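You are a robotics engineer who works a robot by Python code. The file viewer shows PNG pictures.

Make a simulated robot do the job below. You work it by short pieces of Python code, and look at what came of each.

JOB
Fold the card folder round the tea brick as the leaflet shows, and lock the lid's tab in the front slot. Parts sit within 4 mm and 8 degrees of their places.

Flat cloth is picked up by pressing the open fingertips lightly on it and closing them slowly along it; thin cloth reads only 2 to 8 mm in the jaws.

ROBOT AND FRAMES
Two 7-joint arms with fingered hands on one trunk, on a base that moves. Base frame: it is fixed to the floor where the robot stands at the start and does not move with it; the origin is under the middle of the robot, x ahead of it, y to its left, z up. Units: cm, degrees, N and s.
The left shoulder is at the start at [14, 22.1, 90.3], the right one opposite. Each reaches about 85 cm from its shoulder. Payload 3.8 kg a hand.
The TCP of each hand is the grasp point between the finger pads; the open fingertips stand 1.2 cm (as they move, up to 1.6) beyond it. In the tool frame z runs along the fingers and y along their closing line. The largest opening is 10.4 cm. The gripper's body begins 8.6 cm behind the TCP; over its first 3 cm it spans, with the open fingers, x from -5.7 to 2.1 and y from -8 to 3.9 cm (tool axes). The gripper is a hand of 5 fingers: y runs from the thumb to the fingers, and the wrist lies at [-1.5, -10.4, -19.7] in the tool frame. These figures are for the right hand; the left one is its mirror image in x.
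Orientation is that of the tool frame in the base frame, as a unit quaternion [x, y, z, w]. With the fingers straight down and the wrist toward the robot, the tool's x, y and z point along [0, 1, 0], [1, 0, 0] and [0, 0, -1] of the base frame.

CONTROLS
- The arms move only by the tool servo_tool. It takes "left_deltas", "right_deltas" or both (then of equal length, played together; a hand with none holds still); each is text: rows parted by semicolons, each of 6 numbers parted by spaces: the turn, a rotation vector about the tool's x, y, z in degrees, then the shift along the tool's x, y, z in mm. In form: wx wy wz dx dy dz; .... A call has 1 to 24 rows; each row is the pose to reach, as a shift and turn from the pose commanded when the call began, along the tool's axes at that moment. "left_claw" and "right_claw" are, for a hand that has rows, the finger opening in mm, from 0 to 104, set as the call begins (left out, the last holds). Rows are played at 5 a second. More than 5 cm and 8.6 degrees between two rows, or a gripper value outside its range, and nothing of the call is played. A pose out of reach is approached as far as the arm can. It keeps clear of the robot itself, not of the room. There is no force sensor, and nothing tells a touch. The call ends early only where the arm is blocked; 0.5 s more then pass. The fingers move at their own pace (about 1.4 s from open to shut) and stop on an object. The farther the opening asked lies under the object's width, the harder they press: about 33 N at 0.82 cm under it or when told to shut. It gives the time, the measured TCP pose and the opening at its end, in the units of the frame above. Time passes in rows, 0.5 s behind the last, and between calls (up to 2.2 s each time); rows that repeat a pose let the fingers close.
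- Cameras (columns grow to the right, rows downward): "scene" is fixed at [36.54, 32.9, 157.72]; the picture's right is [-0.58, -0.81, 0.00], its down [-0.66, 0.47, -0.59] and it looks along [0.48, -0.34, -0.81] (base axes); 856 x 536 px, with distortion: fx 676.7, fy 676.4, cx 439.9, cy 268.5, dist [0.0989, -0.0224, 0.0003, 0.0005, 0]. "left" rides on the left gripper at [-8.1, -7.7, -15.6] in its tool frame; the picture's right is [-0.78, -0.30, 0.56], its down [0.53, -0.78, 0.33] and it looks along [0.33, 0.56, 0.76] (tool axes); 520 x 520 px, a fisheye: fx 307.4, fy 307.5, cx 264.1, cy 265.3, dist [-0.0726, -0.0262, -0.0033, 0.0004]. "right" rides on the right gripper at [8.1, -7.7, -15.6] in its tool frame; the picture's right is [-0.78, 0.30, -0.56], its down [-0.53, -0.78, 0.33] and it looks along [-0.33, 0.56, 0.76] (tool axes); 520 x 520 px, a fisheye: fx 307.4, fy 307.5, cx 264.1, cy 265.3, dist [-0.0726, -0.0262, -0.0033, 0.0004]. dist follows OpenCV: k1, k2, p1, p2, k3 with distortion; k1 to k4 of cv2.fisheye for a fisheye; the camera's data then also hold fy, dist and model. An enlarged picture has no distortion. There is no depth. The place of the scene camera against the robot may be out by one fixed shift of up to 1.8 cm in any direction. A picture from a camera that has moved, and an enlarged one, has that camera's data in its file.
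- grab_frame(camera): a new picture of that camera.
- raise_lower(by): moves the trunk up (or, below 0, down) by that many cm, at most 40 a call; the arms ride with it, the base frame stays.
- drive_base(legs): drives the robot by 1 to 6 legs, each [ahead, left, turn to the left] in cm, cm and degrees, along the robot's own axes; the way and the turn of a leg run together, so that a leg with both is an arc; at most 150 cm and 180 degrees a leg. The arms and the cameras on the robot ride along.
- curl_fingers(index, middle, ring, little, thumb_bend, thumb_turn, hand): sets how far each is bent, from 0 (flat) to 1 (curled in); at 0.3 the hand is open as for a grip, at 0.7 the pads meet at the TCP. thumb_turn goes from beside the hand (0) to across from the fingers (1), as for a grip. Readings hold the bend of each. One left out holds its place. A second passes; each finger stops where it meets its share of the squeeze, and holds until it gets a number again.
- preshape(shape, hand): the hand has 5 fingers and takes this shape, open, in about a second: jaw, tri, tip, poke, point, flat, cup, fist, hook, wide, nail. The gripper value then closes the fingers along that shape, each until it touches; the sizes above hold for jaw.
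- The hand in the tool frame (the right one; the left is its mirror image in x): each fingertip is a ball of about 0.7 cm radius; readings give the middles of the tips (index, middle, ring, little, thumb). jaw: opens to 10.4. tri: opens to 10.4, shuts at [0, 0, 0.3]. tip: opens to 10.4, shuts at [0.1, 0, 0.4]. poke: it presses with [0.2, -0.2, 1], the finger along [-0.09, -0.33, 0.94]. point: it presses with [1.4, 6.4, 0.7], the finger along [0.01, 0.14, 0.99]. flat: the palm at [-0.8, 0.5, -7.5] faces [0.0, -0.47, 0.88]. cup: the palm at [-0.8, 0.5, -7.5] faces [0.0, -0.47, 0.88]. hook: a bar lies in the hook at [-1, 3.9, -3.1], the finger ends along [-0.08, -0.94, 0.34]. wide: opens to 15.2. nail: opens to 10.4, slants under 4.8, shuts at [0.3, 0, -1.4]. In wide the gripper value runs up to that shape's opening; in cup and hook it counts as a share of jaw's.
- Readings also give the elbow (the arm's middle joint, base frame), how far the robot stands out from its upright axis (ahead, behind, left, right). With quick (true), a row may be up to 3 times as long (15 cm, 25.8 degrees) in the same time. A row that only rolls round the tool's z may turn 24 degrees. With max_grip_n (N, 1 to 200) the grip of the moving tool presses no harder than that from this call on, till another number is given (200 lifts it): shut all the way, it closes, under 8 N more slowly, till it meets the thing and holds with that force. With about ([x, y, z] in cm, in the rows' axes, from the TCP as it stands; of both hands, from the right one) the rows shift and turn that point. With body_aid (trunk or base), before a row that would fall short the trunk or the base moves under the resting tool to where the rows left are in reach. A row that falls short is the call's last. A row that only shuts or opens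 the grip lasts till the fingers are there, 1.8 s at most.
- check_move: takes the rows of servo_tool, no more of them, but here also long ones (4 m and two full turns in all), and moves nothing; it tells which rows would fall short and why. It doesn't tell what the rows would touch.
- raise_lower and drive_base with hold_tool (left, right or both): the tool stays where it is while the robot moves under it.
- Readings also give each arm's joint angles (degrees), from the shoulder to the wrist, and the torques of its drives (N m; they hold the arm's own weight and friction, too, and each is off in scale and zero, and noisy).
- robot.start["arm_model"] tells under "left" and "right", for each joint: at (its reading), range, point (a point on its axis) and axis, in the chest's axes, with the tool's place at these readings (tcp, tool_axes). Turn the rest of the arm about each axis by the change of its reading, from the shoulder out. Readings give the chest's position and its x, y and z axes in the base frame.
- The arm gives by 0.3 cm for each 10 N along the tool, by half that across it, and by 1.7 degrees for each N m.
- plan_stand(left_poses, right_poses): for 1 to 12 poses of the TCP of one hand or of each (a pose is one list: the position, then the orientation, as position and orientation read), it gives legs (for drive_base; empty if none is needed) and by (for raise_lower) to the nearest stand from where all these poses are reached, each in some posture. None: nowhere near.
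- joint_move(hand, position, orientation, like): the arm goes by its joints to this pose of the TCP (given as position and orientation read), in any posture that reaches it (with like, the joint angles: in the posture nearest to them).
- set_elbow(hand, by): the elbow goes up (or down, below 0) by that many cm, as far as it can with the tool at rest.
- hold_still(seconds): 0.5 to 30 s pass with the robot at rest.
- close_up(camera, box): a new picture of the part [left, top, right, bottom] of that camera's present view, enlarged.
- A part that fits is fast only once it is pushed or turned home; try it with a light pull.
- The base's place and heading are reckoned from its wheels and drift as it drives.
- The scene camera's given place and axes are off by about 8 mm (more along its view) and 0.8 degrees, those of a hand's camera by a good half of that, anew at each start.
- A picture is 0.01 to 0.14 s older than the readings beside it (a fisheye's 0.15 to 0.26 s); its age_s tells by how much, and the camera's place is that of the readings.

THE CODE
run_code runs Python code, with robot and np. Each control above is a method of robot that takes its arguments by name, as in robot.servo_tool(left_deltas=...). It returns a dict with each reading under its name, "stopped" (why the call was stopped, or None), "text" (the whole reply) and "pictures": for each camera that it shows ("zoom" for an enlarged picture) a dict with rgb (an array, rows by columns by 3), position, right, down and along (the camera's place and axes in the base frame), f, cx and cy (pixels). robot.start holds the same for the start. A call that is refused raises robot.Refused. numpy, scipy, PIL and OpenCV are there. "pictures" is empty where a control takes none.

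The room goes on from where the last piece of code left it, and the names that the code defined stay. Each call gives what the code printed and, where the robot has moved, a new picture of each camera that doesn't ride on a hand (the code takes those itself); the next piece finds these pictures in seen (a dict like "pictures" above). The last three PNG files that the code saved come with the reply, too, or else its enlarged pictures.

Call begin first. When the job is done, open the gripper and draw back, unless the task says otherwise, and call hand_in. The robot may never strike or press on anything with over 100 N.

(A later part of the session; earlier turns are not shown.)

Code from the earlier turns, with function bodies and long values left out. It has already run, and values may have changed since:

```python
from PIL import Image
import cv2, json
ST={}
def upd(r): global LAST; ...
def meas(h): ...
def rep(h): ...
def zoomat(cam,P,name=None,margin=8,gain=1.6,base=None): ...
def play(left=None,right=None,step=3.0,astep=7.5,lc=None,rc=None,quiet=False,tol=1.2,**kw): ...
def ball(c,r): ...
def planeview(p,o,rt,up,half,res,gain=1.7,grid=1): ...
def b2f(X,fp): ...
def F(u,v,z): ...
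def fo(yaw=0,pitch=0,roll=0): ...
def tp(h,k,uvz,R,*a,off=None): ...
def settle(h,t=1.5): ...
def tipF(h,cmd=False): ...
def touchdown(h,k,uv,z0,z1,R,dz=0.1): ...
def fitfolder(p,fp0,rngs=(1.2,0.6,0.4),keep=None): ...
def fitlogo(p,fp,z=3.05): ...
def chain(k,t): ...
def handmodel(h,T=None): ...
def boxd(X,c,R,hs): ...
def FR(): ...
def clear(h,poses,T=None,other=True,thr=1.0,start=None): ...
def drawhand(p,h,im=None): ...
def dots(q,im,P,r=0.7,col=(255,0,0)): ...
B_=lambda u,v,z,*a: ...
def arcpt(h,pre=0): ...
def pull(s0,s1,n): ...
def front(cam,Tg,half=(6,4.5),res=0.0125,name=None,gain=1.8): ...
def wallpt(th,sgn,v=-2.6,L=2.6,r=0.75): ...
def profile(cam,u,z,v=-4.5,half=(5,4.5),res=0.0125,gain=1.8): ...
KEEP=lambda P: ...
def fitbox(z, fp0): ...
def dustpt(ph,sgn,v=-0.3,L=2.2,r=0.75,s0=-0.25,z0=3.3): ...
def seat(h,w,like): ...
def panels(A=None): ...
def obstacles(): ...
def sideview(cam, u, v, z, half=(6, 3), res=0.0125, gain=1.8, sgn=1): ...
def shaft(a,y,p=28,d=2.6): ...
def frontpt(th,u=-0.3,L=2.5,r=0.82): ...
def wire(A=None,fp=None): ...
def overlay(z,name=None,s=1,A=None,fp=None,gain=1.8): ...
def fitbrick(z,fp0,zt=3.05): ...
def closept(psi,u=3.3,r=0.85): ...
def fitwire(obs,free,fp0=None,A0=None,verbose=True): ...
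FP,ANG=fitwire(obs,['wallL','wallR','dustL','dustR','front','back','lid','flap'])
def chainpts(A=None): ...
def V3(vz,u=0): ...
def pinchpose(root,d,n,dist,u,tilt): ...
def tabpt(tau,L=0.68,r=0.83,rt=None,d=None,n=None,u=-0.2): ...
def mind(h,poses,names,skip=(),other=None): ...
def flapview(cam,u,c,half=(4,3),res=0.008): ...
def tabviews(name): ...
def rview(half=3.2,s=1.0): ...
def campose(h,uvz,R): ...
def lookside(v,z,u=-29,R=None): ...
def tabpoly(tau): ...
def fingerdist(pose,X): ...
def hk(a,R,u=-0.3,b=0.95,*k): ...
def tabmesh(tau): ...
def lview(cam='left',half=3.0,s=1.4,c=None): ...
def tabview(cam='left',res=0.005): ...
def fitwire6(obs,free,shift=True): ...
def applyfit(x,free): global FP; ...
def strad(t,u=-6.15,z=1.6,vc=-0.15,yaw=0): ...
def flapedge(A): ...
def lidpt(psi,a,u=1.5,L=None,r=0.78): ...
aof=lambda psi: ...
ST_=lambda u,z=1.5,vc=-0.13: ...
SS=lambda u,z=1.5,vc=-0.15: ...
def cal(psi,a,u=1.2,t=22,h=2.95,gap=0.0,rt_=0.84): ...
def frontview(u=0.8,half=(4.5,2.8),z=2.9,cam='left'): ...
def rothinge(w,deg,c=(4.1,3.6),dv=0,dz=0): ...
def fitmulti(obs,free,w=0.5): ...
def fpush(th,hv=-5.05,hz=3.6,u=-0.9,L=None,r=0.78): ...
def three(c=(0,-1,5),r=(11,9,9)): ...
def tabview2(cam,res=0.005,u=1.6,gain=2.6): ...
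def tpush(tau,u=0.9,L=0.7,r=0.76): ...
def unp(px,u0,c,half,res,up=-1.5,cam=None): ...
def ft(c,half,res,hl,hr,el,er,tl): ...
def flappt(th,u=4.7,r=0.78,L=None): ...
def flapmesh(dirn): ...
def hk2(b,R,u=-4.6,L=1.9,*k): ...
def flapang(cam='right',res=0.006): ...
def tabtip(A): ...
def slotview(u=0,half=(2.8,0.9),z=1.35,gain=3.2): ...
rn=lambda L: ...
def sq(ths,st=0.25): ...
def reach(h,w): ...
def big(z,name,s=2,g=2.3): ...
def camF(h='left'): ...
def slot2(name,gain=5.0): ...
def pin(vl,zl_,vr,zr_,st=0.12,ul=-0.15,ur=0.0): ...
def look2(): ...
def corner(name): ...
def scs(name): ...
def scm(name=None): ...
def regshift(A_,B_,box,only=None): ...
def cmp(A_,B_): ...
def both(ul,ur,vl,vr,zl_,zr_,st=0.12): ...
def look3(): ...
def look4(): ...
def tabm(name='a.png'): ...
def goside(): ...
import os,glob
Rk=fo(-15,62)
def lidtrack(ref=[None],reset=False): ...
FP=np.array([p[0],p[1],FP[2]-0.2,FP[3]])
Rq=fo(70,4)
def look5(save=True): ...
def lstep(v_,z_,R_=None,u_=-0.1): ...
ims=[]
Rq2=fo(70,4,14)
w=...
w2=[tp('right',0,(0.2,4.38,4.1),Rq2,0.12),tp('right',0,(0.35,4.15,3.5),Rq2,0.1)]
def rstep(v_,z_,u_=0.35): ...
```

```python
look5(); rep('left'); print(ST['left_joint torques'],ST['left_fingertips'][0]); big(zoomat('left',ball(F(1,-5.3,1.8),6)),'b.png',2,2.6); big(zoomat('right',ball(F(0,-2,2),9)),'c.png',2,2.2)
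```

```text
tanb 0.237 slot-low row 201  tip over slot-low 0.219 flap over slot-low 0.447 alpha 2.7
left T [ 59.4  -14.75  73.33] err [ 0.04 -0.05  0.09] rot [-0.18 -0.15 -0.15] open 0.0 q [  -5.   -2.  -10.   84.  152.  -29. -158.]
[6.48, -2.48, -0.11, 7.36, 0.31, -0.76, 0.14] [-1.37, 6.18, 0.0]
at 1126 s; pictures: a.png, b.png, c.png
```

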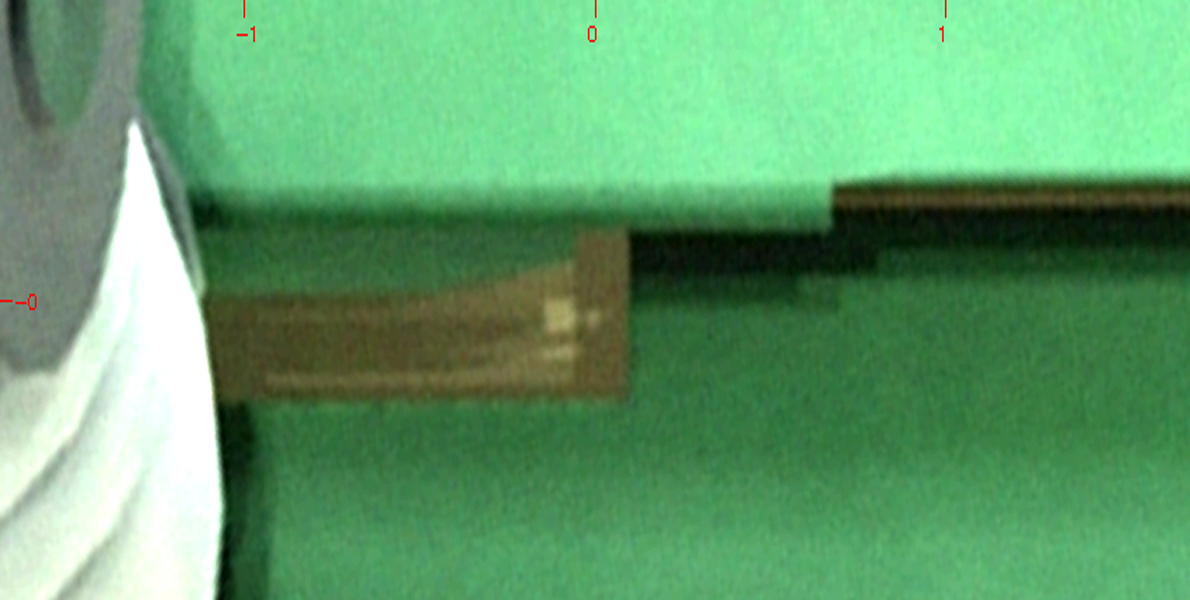

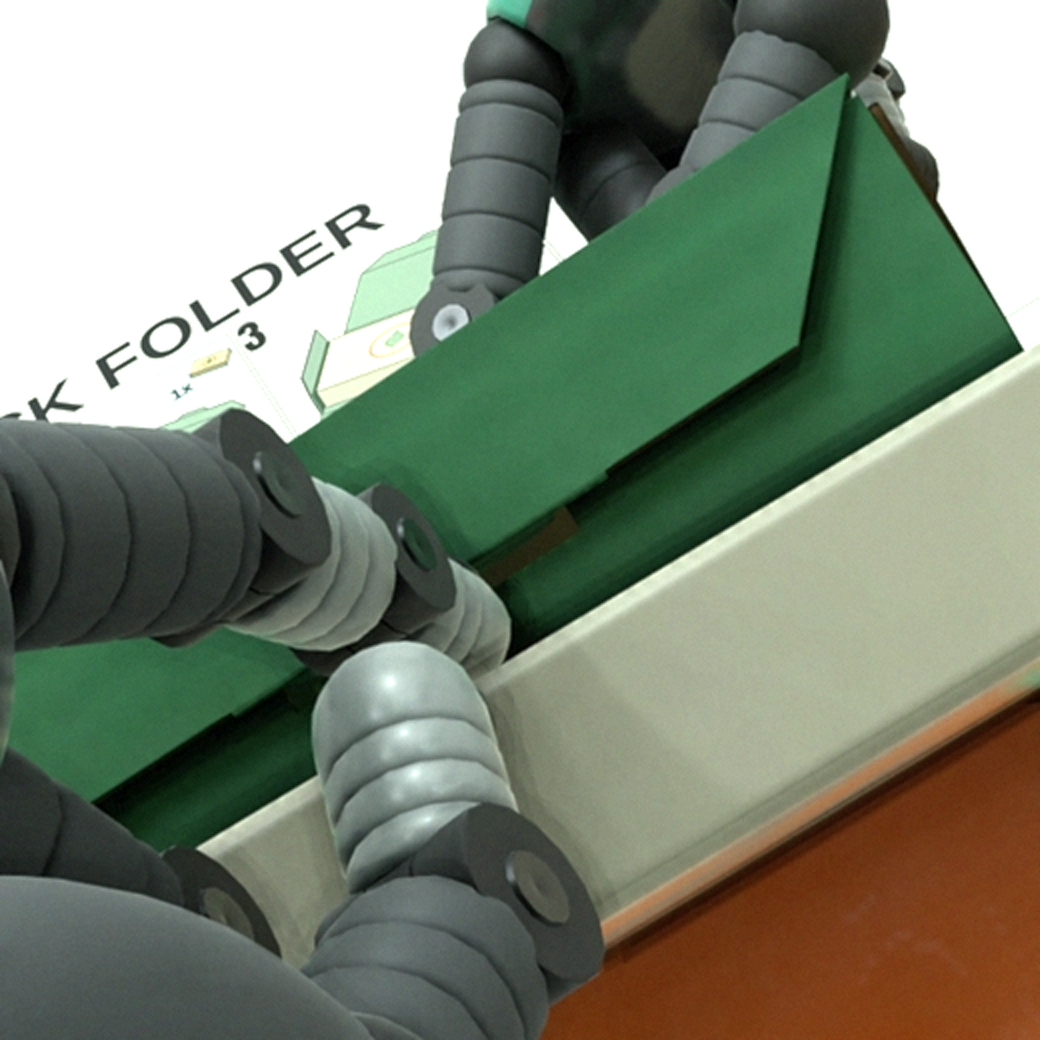

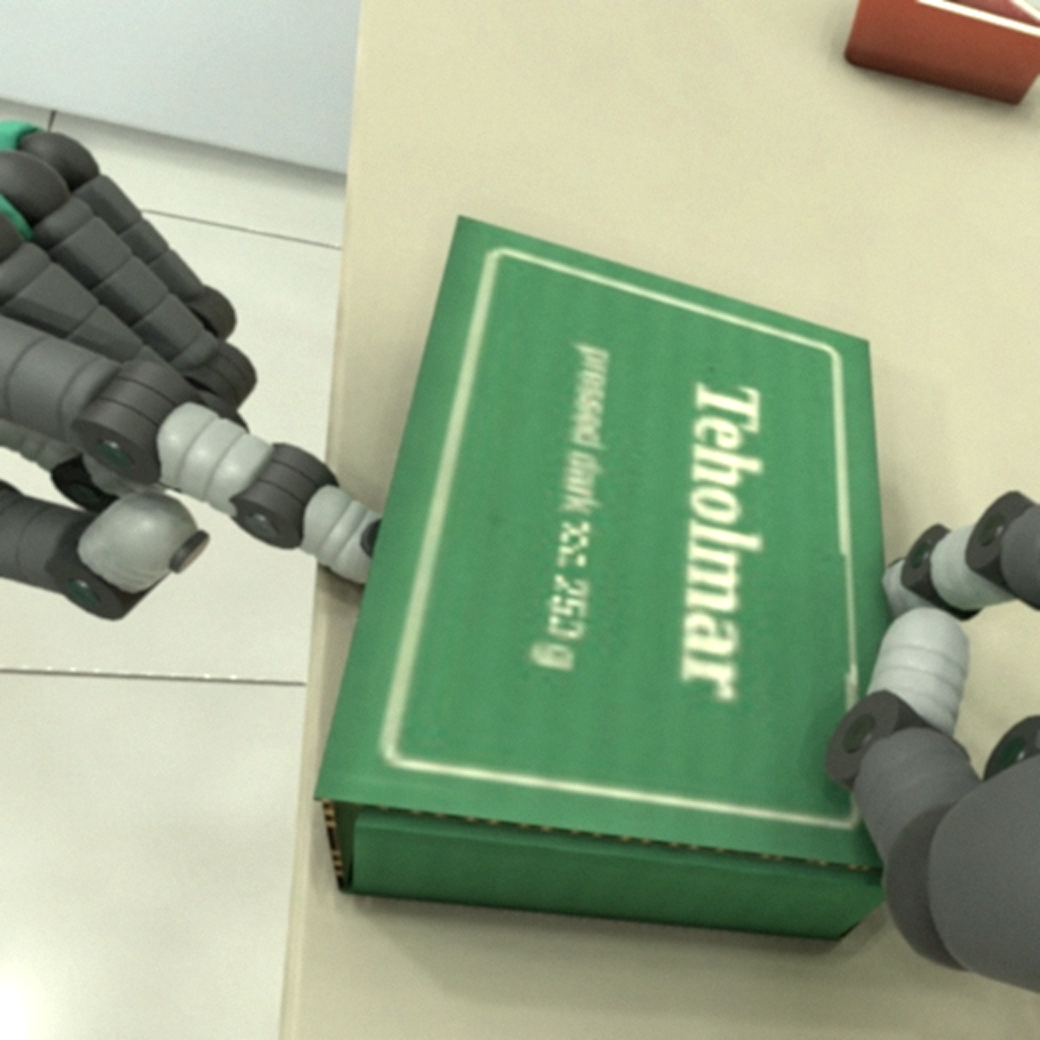

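```python
play(left=[tp('left',0,(-0.1,-6.5,0.8),Rk,0.08),tp('left',0,(-0.1,-8.0,0.9),Rk,0.4)],right=[tp('right',0,(0.45,4.7,3.2),Rq2,0.15),tp('right',0,(0.45,5.0,7),Rq2,1.0),tp('right',0,(8,3,12),Rq)],quiet=True)
upd(robot.hold_still(seconds=0.5)); lidtrack()
z=zoomat('scene',ball(F(0,-1,2),10)); overlay(z,'a.png',1.6,gain=2.1)
```

```text
lid BL,BR,FL,FR [(0.14, -0.53), (0.13, -0.9), (-0.09, -0.51), (-0.09, -0.9)]
at 1130 s; pictures: scene, a.png
```

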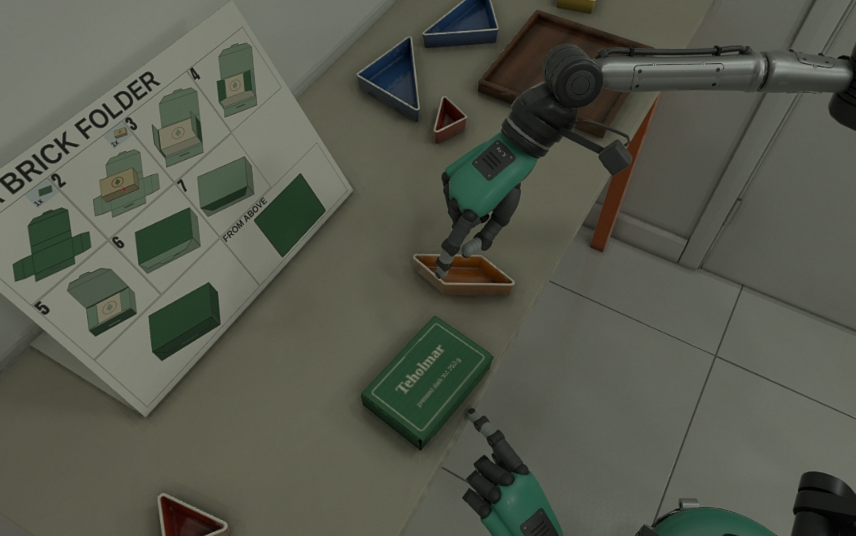

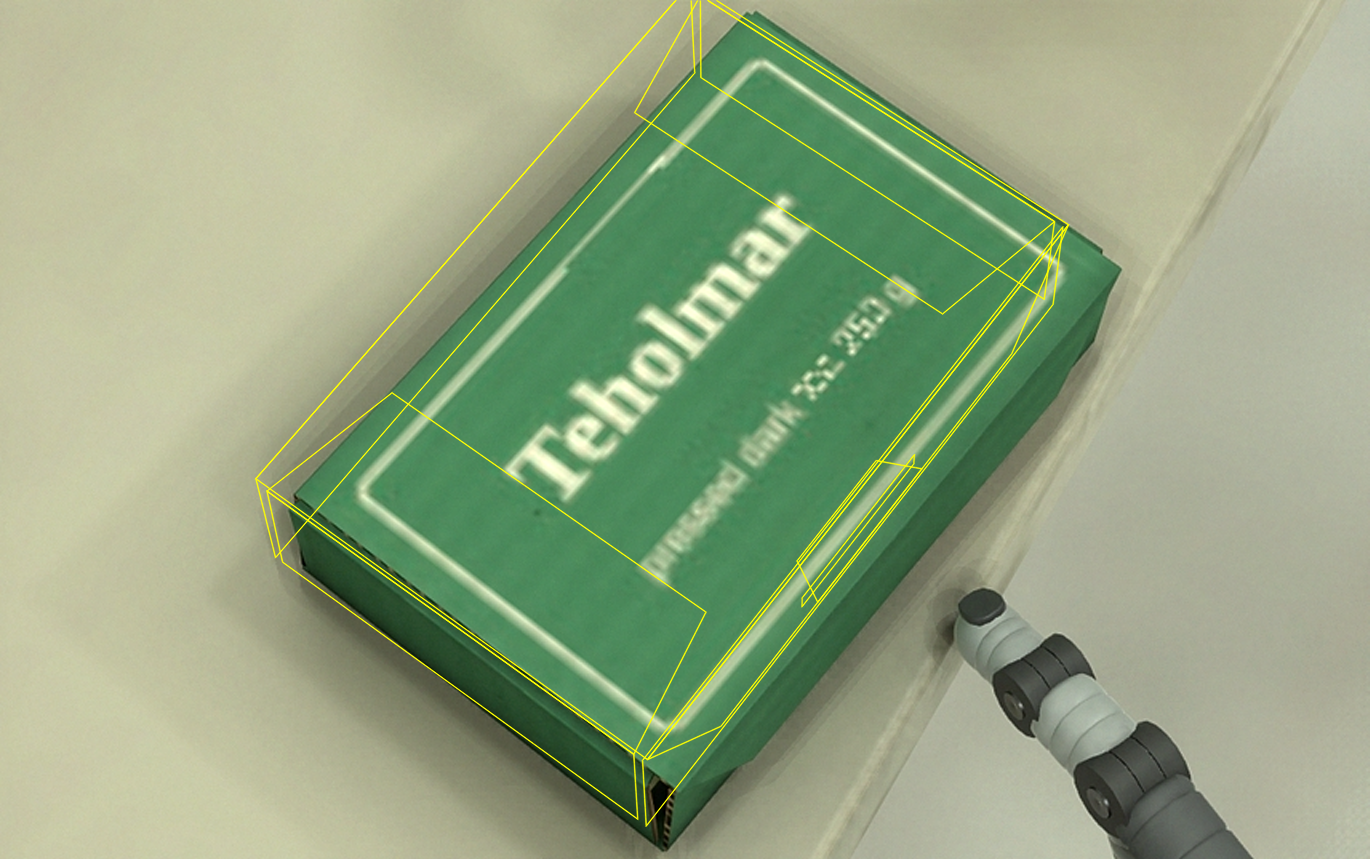

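```python
p=F(0.05,-0.8,0); FP=np.array([p[0],p[1],FP[2]-1.94,FP[3]]); ANG.update(back=93,lid=87,flap=86,front=86,wall=87,wallL=87,wallR=87)
r=upd(robot.preshape(shape='tip',hand='right')); upd(robot.hold_still(seconds=1.0)); print(ST['right_opening'],ST['right_bend'],ST['right_fingertips'])
z=zoomat('scene',ball(F(0,-1,2),10)); overlay(z,'a.png',1.6,gain=2.1); scm('c.png')
ob=obstacles(); 
for k,b in ob.items():
    if k in('dish','orange','table'): print(k,b2f(b[0],FP).round(1),b[2])
print(ob.keys())
```

```text
10.02 [0.31, 0.93, 0.95, 0.96, 0.14, 0.97] [[0.01, 5.81, 0.26], [-0.78, -0.41, -4.74], [-2.49, -0.69, -5.59], [-3.62, -0.81, -6.17], [0.01, -6.01, 0.11]]
table [[ 6.9 35.2 -1.6]] [40.  80.   1.6]
dish [[15.3  5.9  1.3]] [7.4  3.4  1.35]
dict_keys(['table', 'brick', 'dish', 'leaflet', 'red', 'wallL', 'dustL', 'wallR', 'dustR', 'front', 'back', 'lid', 'flap', 'tab'])
at 1132 s; pictures: scene, a.png, c.png
```

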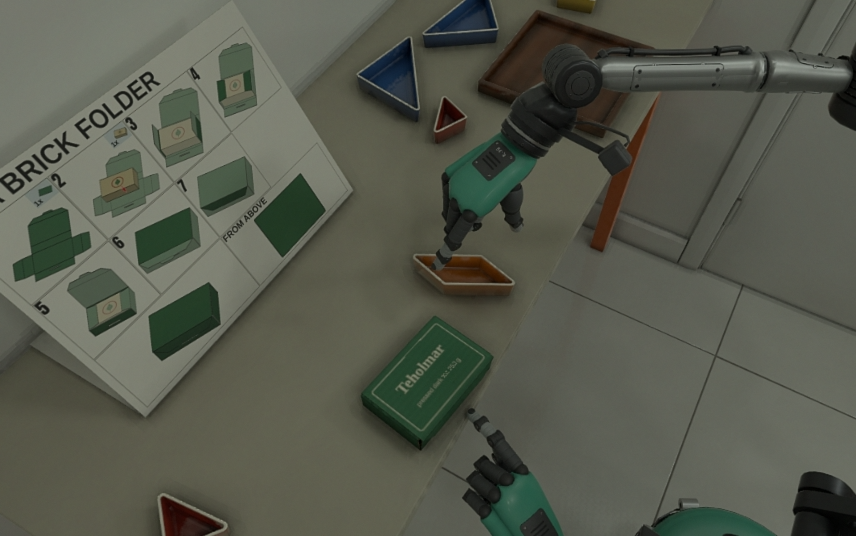

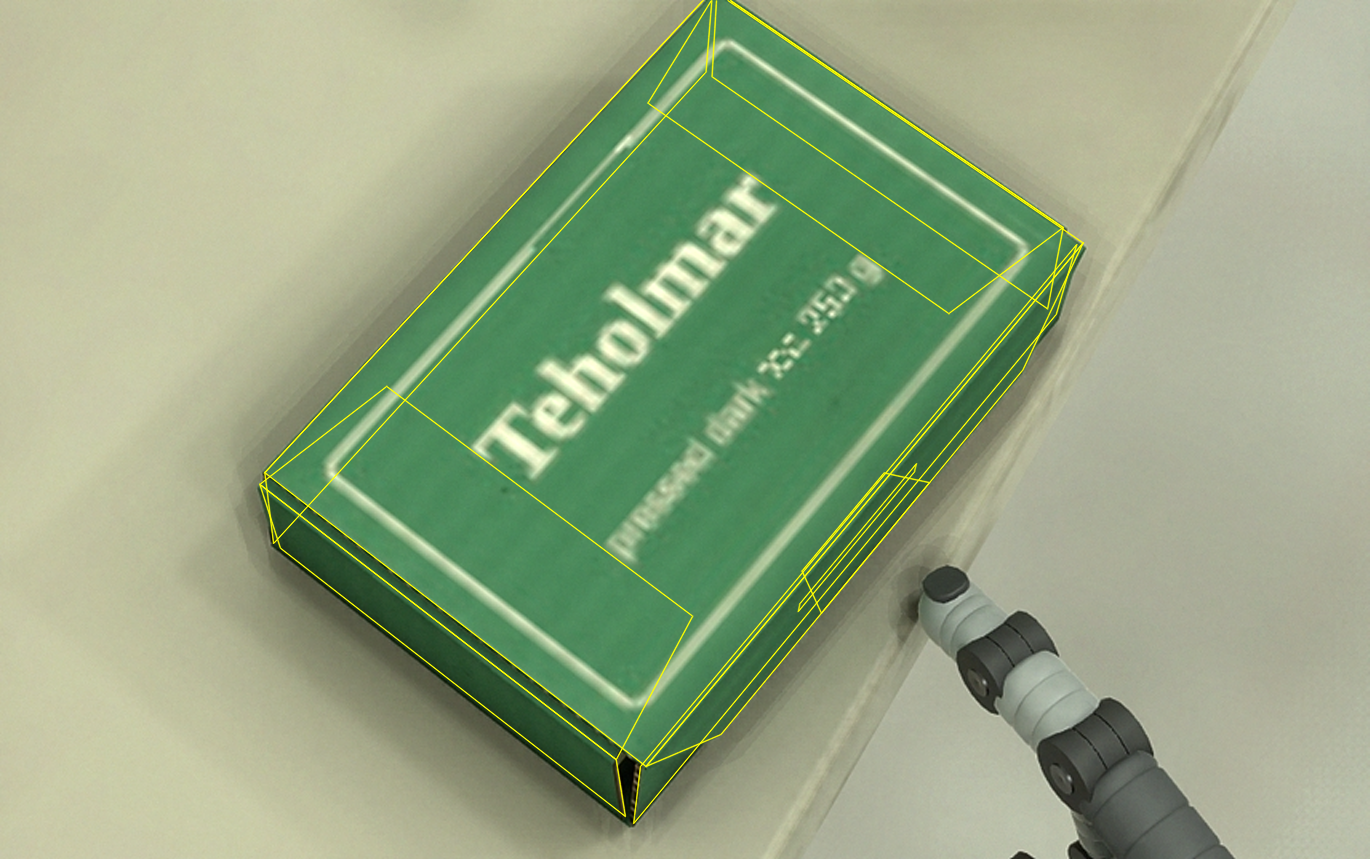

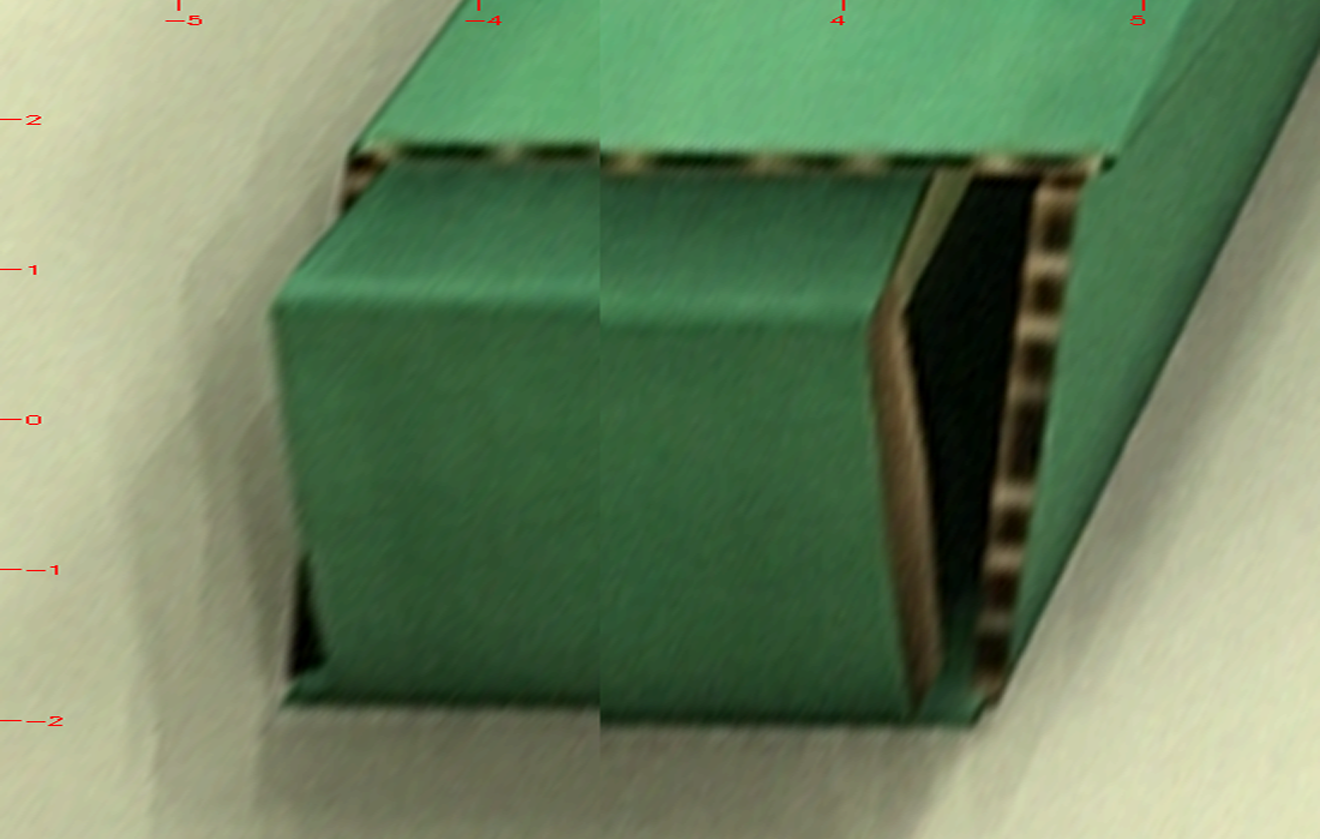

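```python
Rg=fo(8,3,22)
w=[(F(6,0,12),fo(40,3,12)),(F(6.5,-1.5,10),Rg)]
print(reach('right',w)); clear('right',w,thr=1.5); play(right=w)
for ix,tb_ in((0.10,0.3),(0.10,0.4),(0.10,0.5),(0.05,0.45)):
    upd(robot.curl_fingers(index=ix,middle=1,ring=1,little=1,thumb_bend=tb_,thumb_turn=1,hand='right')); T=np.array(ST['right_fingertips']); print(ix,tb_,ST['right_bend'],T[0],T[4],T[1],'dist',np.linalg.norm(T[0]-T[4]).round(2))
def handside(h,name,c=(0,0,-4),half=(11,8),cam='scene'):
    P,R=meas(h); o=P+R@np.array(c); zz=zoomat(cam,ball(o,max(half))); im=planeview(zz,o,R[:,1],-R[:,2],half,0.02,2.0); Image.fromarray(im).save(name)
handside('right','a.png'); handside('right','b.png',cam='right')
```

```text
True
right clearance {}
right T [ 64.51 -24.05  87.94] err [ 0.03 -0.01  0.04] rot [ 0.18 -0.12 -0.05] open 10.02 q [ 71.  43. -76. 106.  40. -57.  78.]
0.1 0.3 [0.21, 1.0, 1.0, 1.0, 0.3, 0.97] [ 0.87  7.28 -0.48] [-0.09 -5.95  0.2 ] [-0.91 -0.64 -5.84] dist 13.28
0.1 0.4 [0.09, 1.0, 1.0, 1.0, 0.42, 0.98] [ 0.94  8.59 -1.35] [ 0.   -4.93  0.33] [-0.91 -0.64 -5.84] dist 13.66
0.1 0.5 [0.08, 1.0, 1.0, 1.0, 0.58, 0.99] [ 0.88  8.58 -1.35] [-0.1  -3.57  0.37] [-0.91 -0.64 -5.84] dist 12.31
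0.05 0.45 [0.05, 1.0, 1.0, 1.0, 0.5, 0.98] [ 1.17  9.05 -1.71] [-0.08 -4.33  0.31] [-0.91 -0.64 -5.84] dist 13.59
at 1139 s; pictures: scene, a.png, b.png
```

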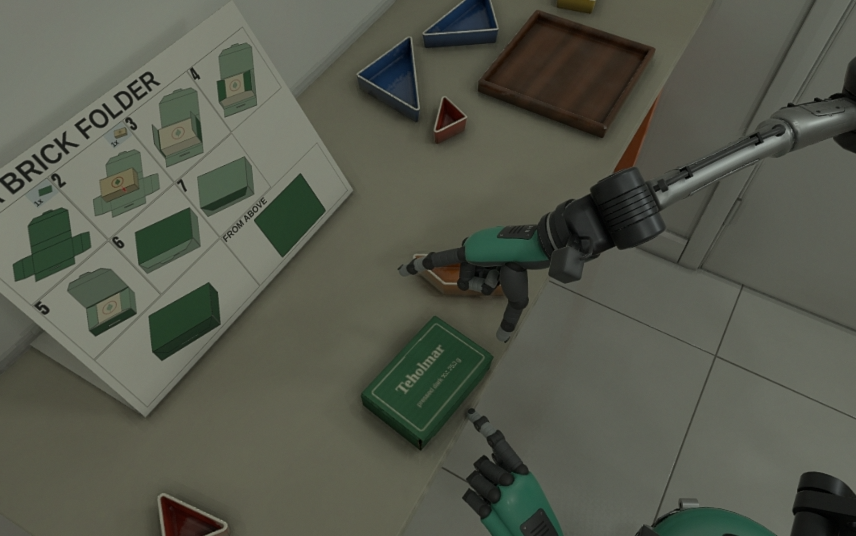

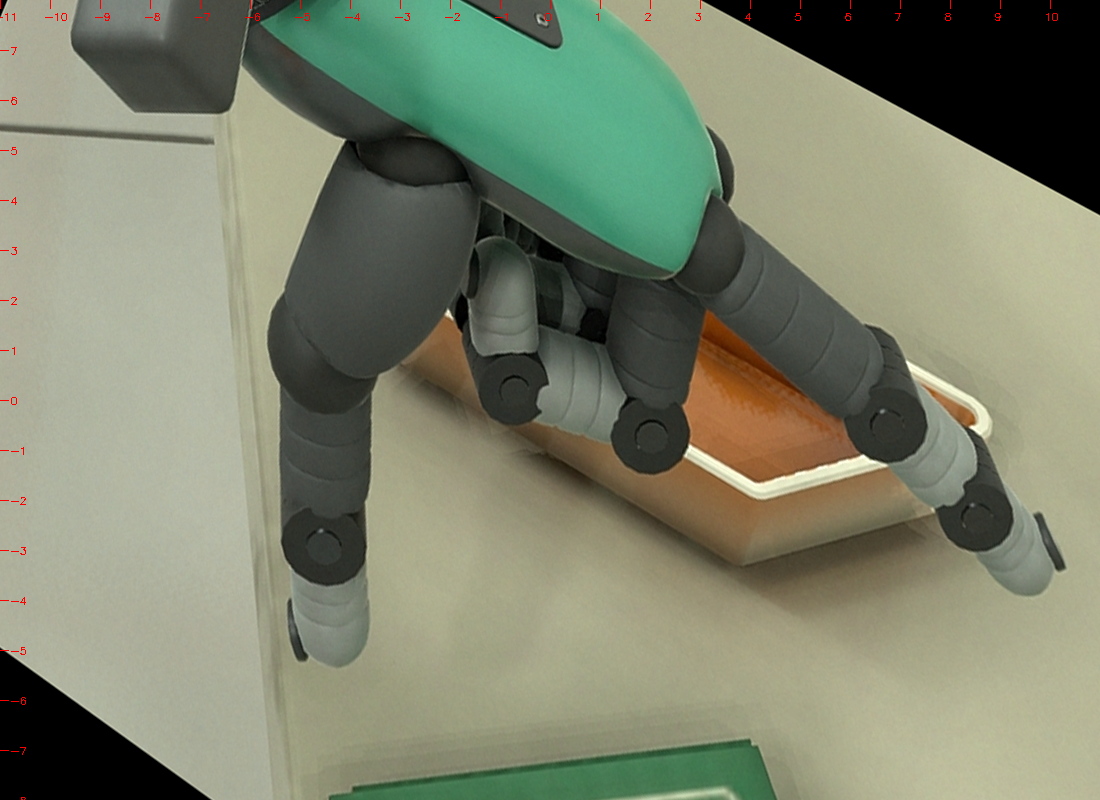

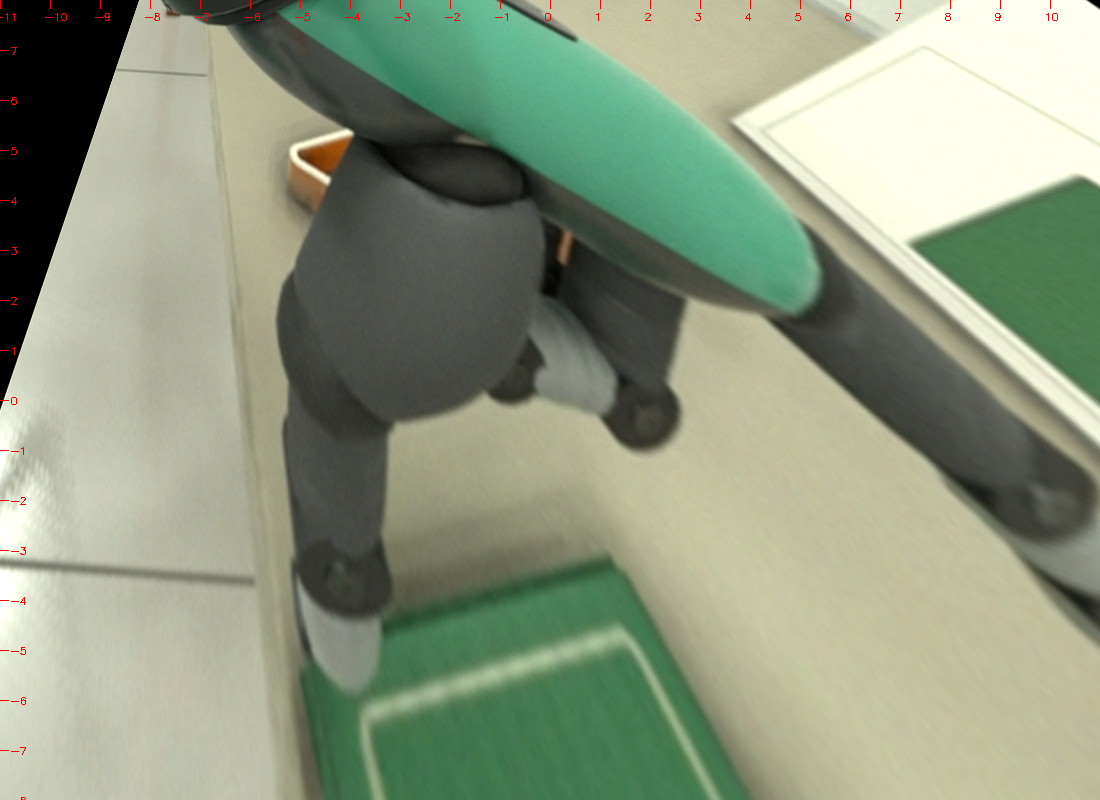

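```python
upd(robot.preshape(shape='tip',hand='right')); upd(robot.hold_still(seconds=1.0)); print(ST['right_opening'],ST['right_fingertips'])
Rg=fo(8,12,30); Y=FR().T@Rg[:,1]; print(Y, FR().T@Rg[:,2])
th=np.array([6.4,-5.58,1.02]); Pg=F(*th)-Rg@np.array([0,-5.4,0.2])
def gp(d,*a): return (Pg-Rg[:,2]*d,Rg)+a
w=[gp(8),gp(4),gp(0,0.5)]
wl=[tp('left',0,(2,-8,1.2),Rk),tp('left',0,(4.1,-7.5,0.9),Rk),tp('left',0,(4.1,-5.85,0.8),Rk)]
print(reach('right',w),reach('left',wl)); clear('right',w,thr=1.0,other=wl[1]); clear('left',wl,thr=1.0,other=gp(0))
T=np.array(ST['right_fingertips']); print(b2f(Pg+T@Rg.T,FP).round(2))
```

```text
9.9 [[-0.02, 5.76, 0.19], [-0.94, -0.39, -4.62], [-2.48, -0.79, -5.52], [-3.79, -0.88, -6.15], [0.01, -5.85, 0.21]]
[-0.03  0.98  0.18] [-0.51  0.14 -0.85]
True True
right clearance {('lid', 't3T'): 0.85, ('front', 't3T'): 0.37, ('wallR', 'i3T'): 0.54, ('front', 't3'): 0.6, ('back', 'i3T'): 0.34, ('lid', 'i3T'): 0.4, ('lid', 't3'): 0.95, ('wallR', 'i3'): 0.6, ('wallR', 't3T'): 0.76, ('dustR', 'i3T'): 0.6, ('back', 'i3'): 0.4, ('lid', 'i3'): 0.46, ('flap', 't3T'): 0.26, ('brick', 'i3T'): 0.66, ('dustR', 'i3'): 0.66, ('flap', 't3'): 0.44, ('other i3T', 't3T'): 1.33, ('table', 't3T'): 0.34, ('brick', 'i3'): 0.71, ('table', 't3'): 0.85, ('wallR', 'i2'): 0.97, ('wallR', 't3'): 1.0, ('front', 't2'): 0.97, ('back', 'i2'): 0.73, ('lid', 'i2'): 0.74, ('lid', 't2'): 0.92}
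left clearance {('table', 'i3T'): 0.11, ('other t3T', 'i3T'): 0.98, ('table', 'i3'): 0.42, ('flap', 'i3'): 0.17, ('flap', 'i3T'): 0.08, ('front', 'i3'): 0.54, ('front', 'i3T'): 0.22}
[[ 6.05  5.39  3.03]
 [ 9.51 -1.21  5.54]
 [11.31 -1.54  5.46]
 [12.76 -1.55  5.32]
 [ 6.4  -6.02  0.94]]
at 1140 s; pictures: scene
```

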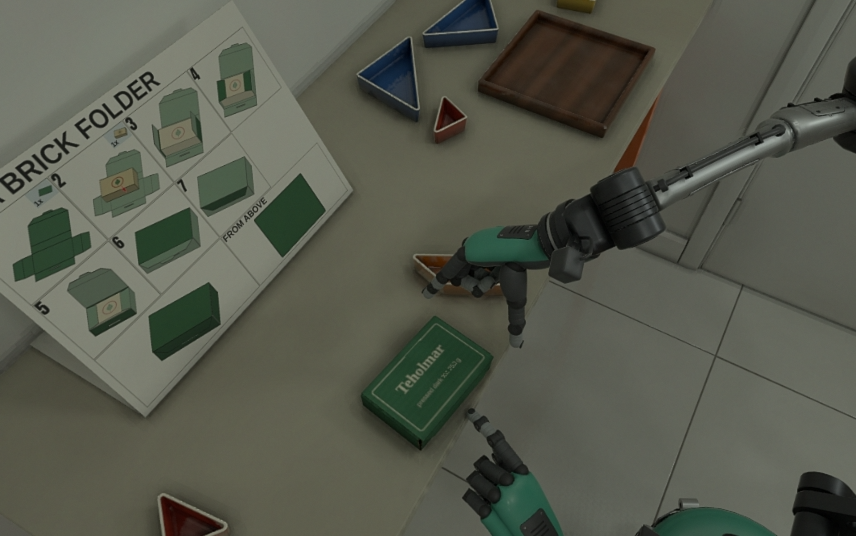

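```python
play(right=[gp(8),gp(4),gp(1.5,0.6)],left=wl[:2],rc=104); upd(robot.hold_still(seconds=0.5)); print(ST['right_opening'],tipF('right')[[0,4]],tipF('left')[0]); lidtrack(reset=True)
three((6,-2,2),(9,6,9));
```

```text
left T [ 56.9  -18.45  73.16] err [ 0.13 -0.04 -0.12] rot [-0.1   0.06 -0.15] open 0.0 q [  -8.   -3.  -15.   87.  160.  -28. -168.]
right T [ 65.32 -24.69  81.3 ] err [-0.05  0.09 -0.03] rot [-0.17  0.15 -0.08] open 9.89 q [ 58.  44. -75. 103.  16. -42.  94.]
9.89 [[ 6.76  5.11  4.27]
 [ 7.11 -6.31  2.21]] [ 3.99 -7.28  0.78]
at 1143 s; pictures: scene, a.png, b.png, c.png
```

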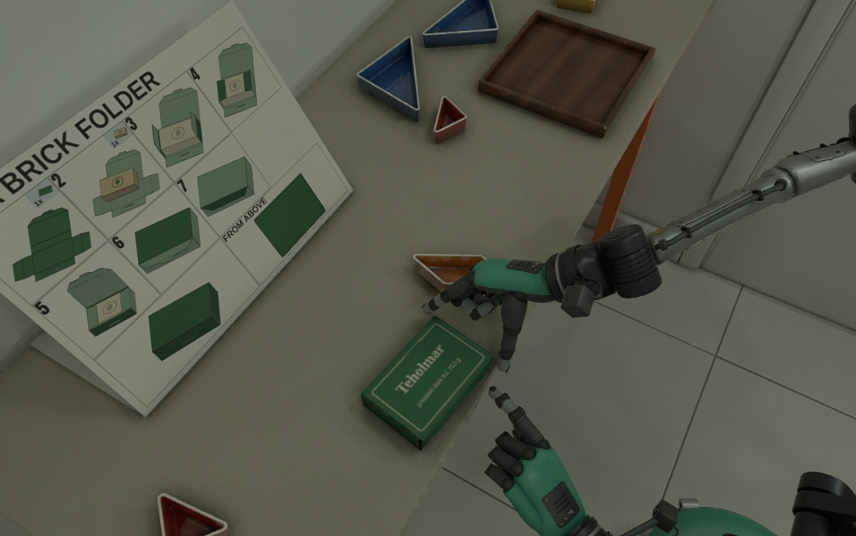

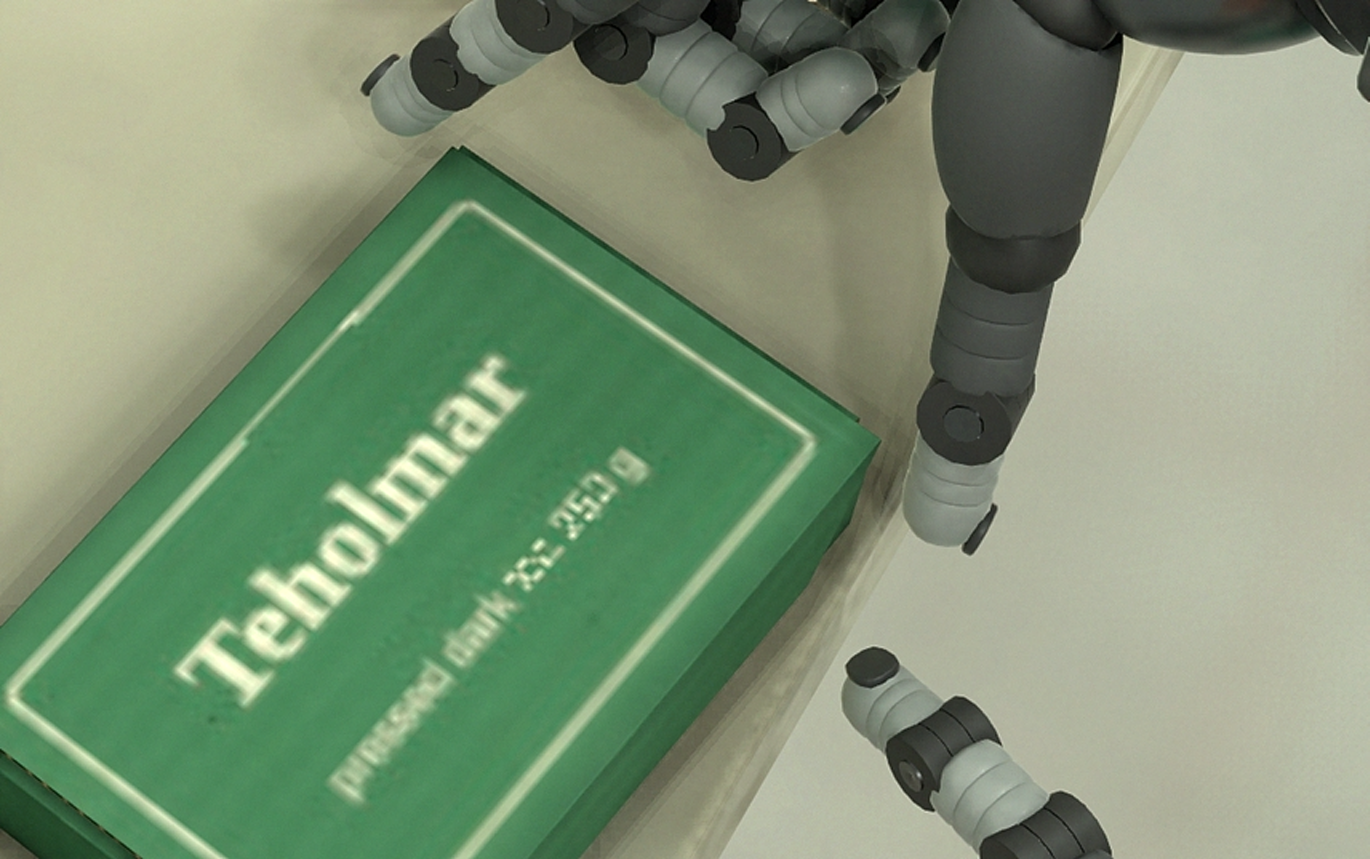

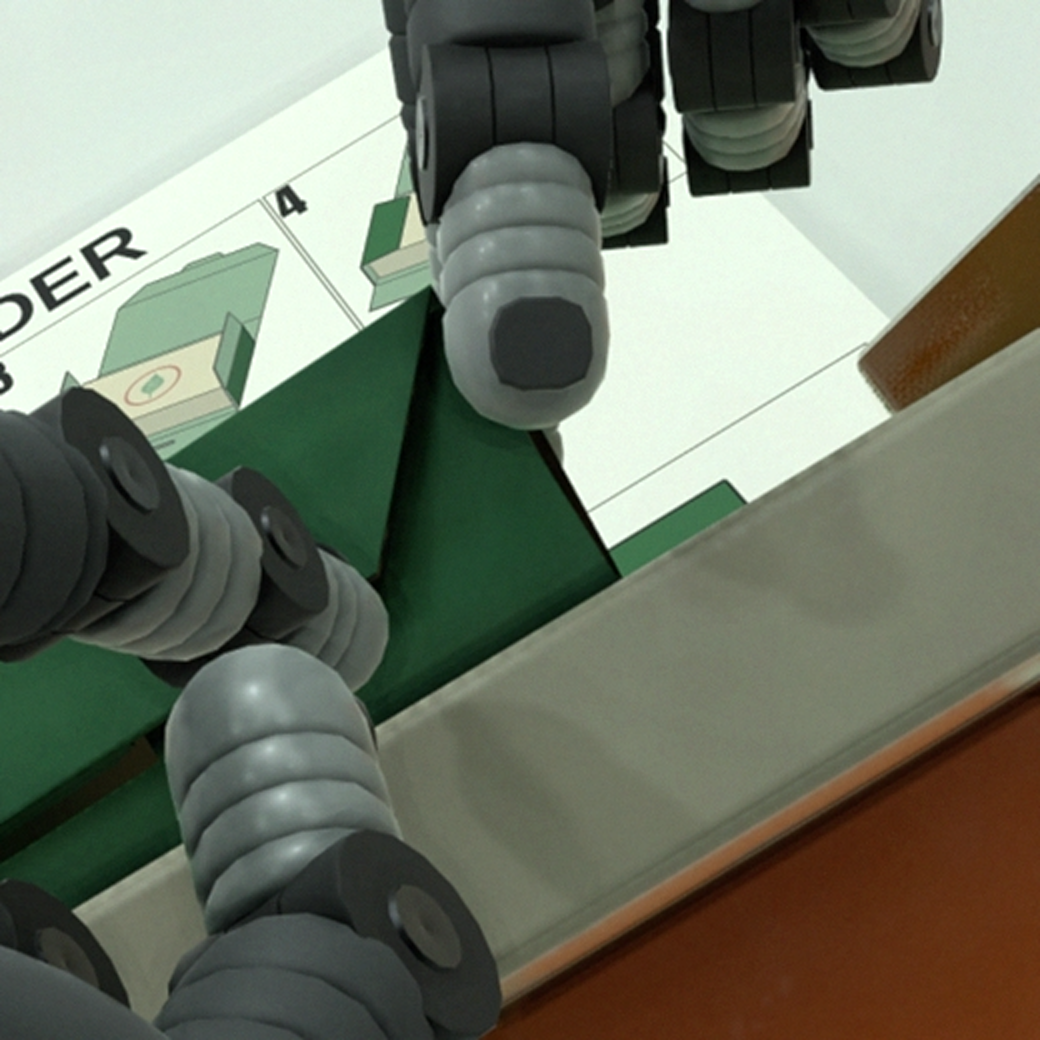

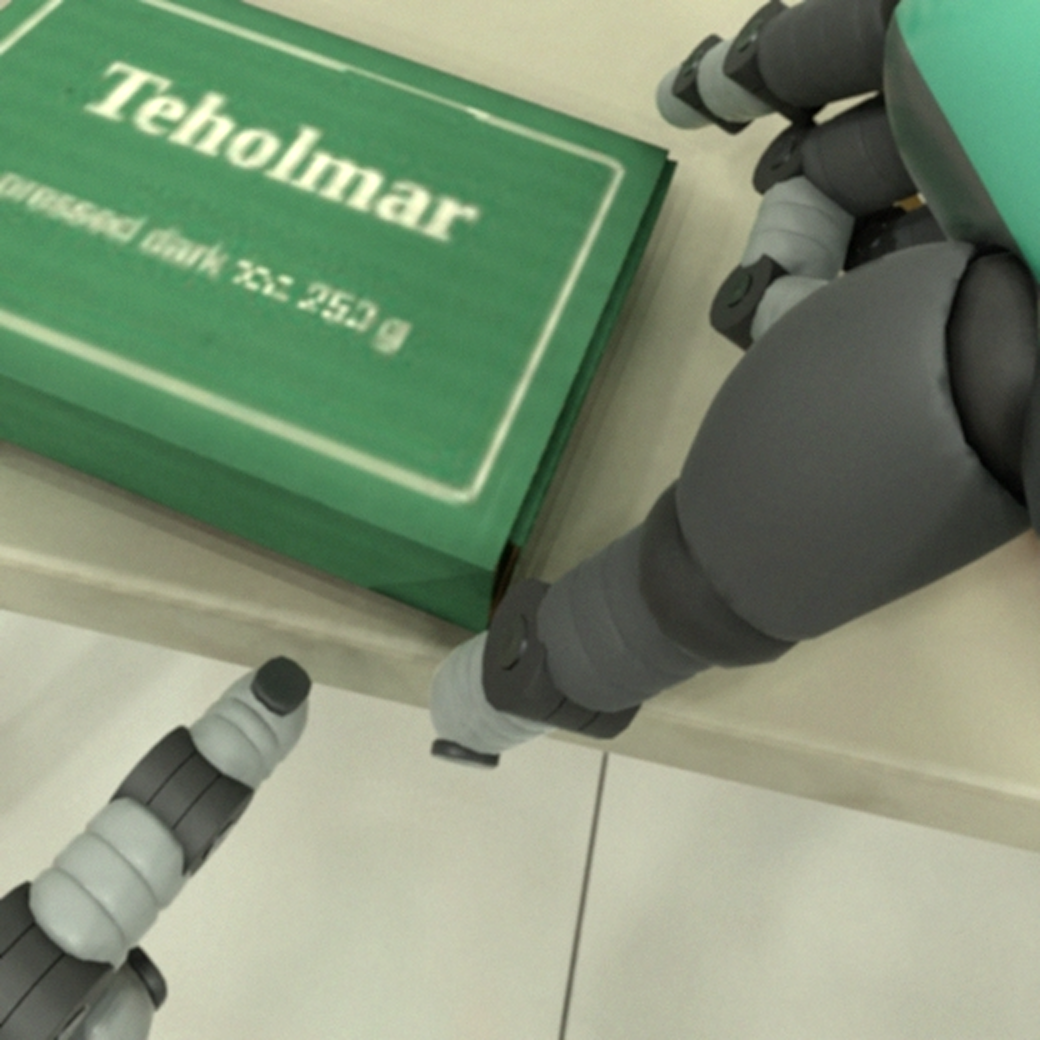

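```python
play(right=[gp(0,0.3)]); upd(robot.hold_still(seconds=0.5)); print(tipF('right')[[0,4]]); lidtrack()
play(right=[gp(0)]*3,rc=80,max_grip_n=12); upd(robot.hold_still(seconds=0.8)); print(ST['right_opening'],tipF('right')[[0,4]]); lidtrack()
three((6,-2,2),(9,6,9)); scm('c.png');
```

```text
right T [ 65.72 -24.06  80.08] err [ 0.03 -0.02  0.02] rot [-0.17  0.15 -0.08] open 9.89 q [ 57.  42. -75. 100.  14. -41.  94.]
[[ 6.08  5.42  3.04]
 [ 6.42 -6.    0.98]]
  lid BL,BR,FL,FR [(0.0, 0.0), (0.0, 0.0), (0.0, 0.0), (0.0, 0.0)]
right T [ 65.74 -24.1   80.11] err [ 0.04 -0.06  0.05] rot [-0.13  0.3  -0.03] open 8.67 q [ 57.  42. -75. 100.  15. -41.  94.]
8.67 [[ 5.96  4.74  2.79]
 [ 6.32 -5.41  1.14]]
  lid BL,BR,FL,FR [(0.05, -0.04), (0.05, -0.13), (0.01, -0.03), (0.02, -0.12)]
at 1147 s; pictures: scene, a.png, b.png, c.png
```

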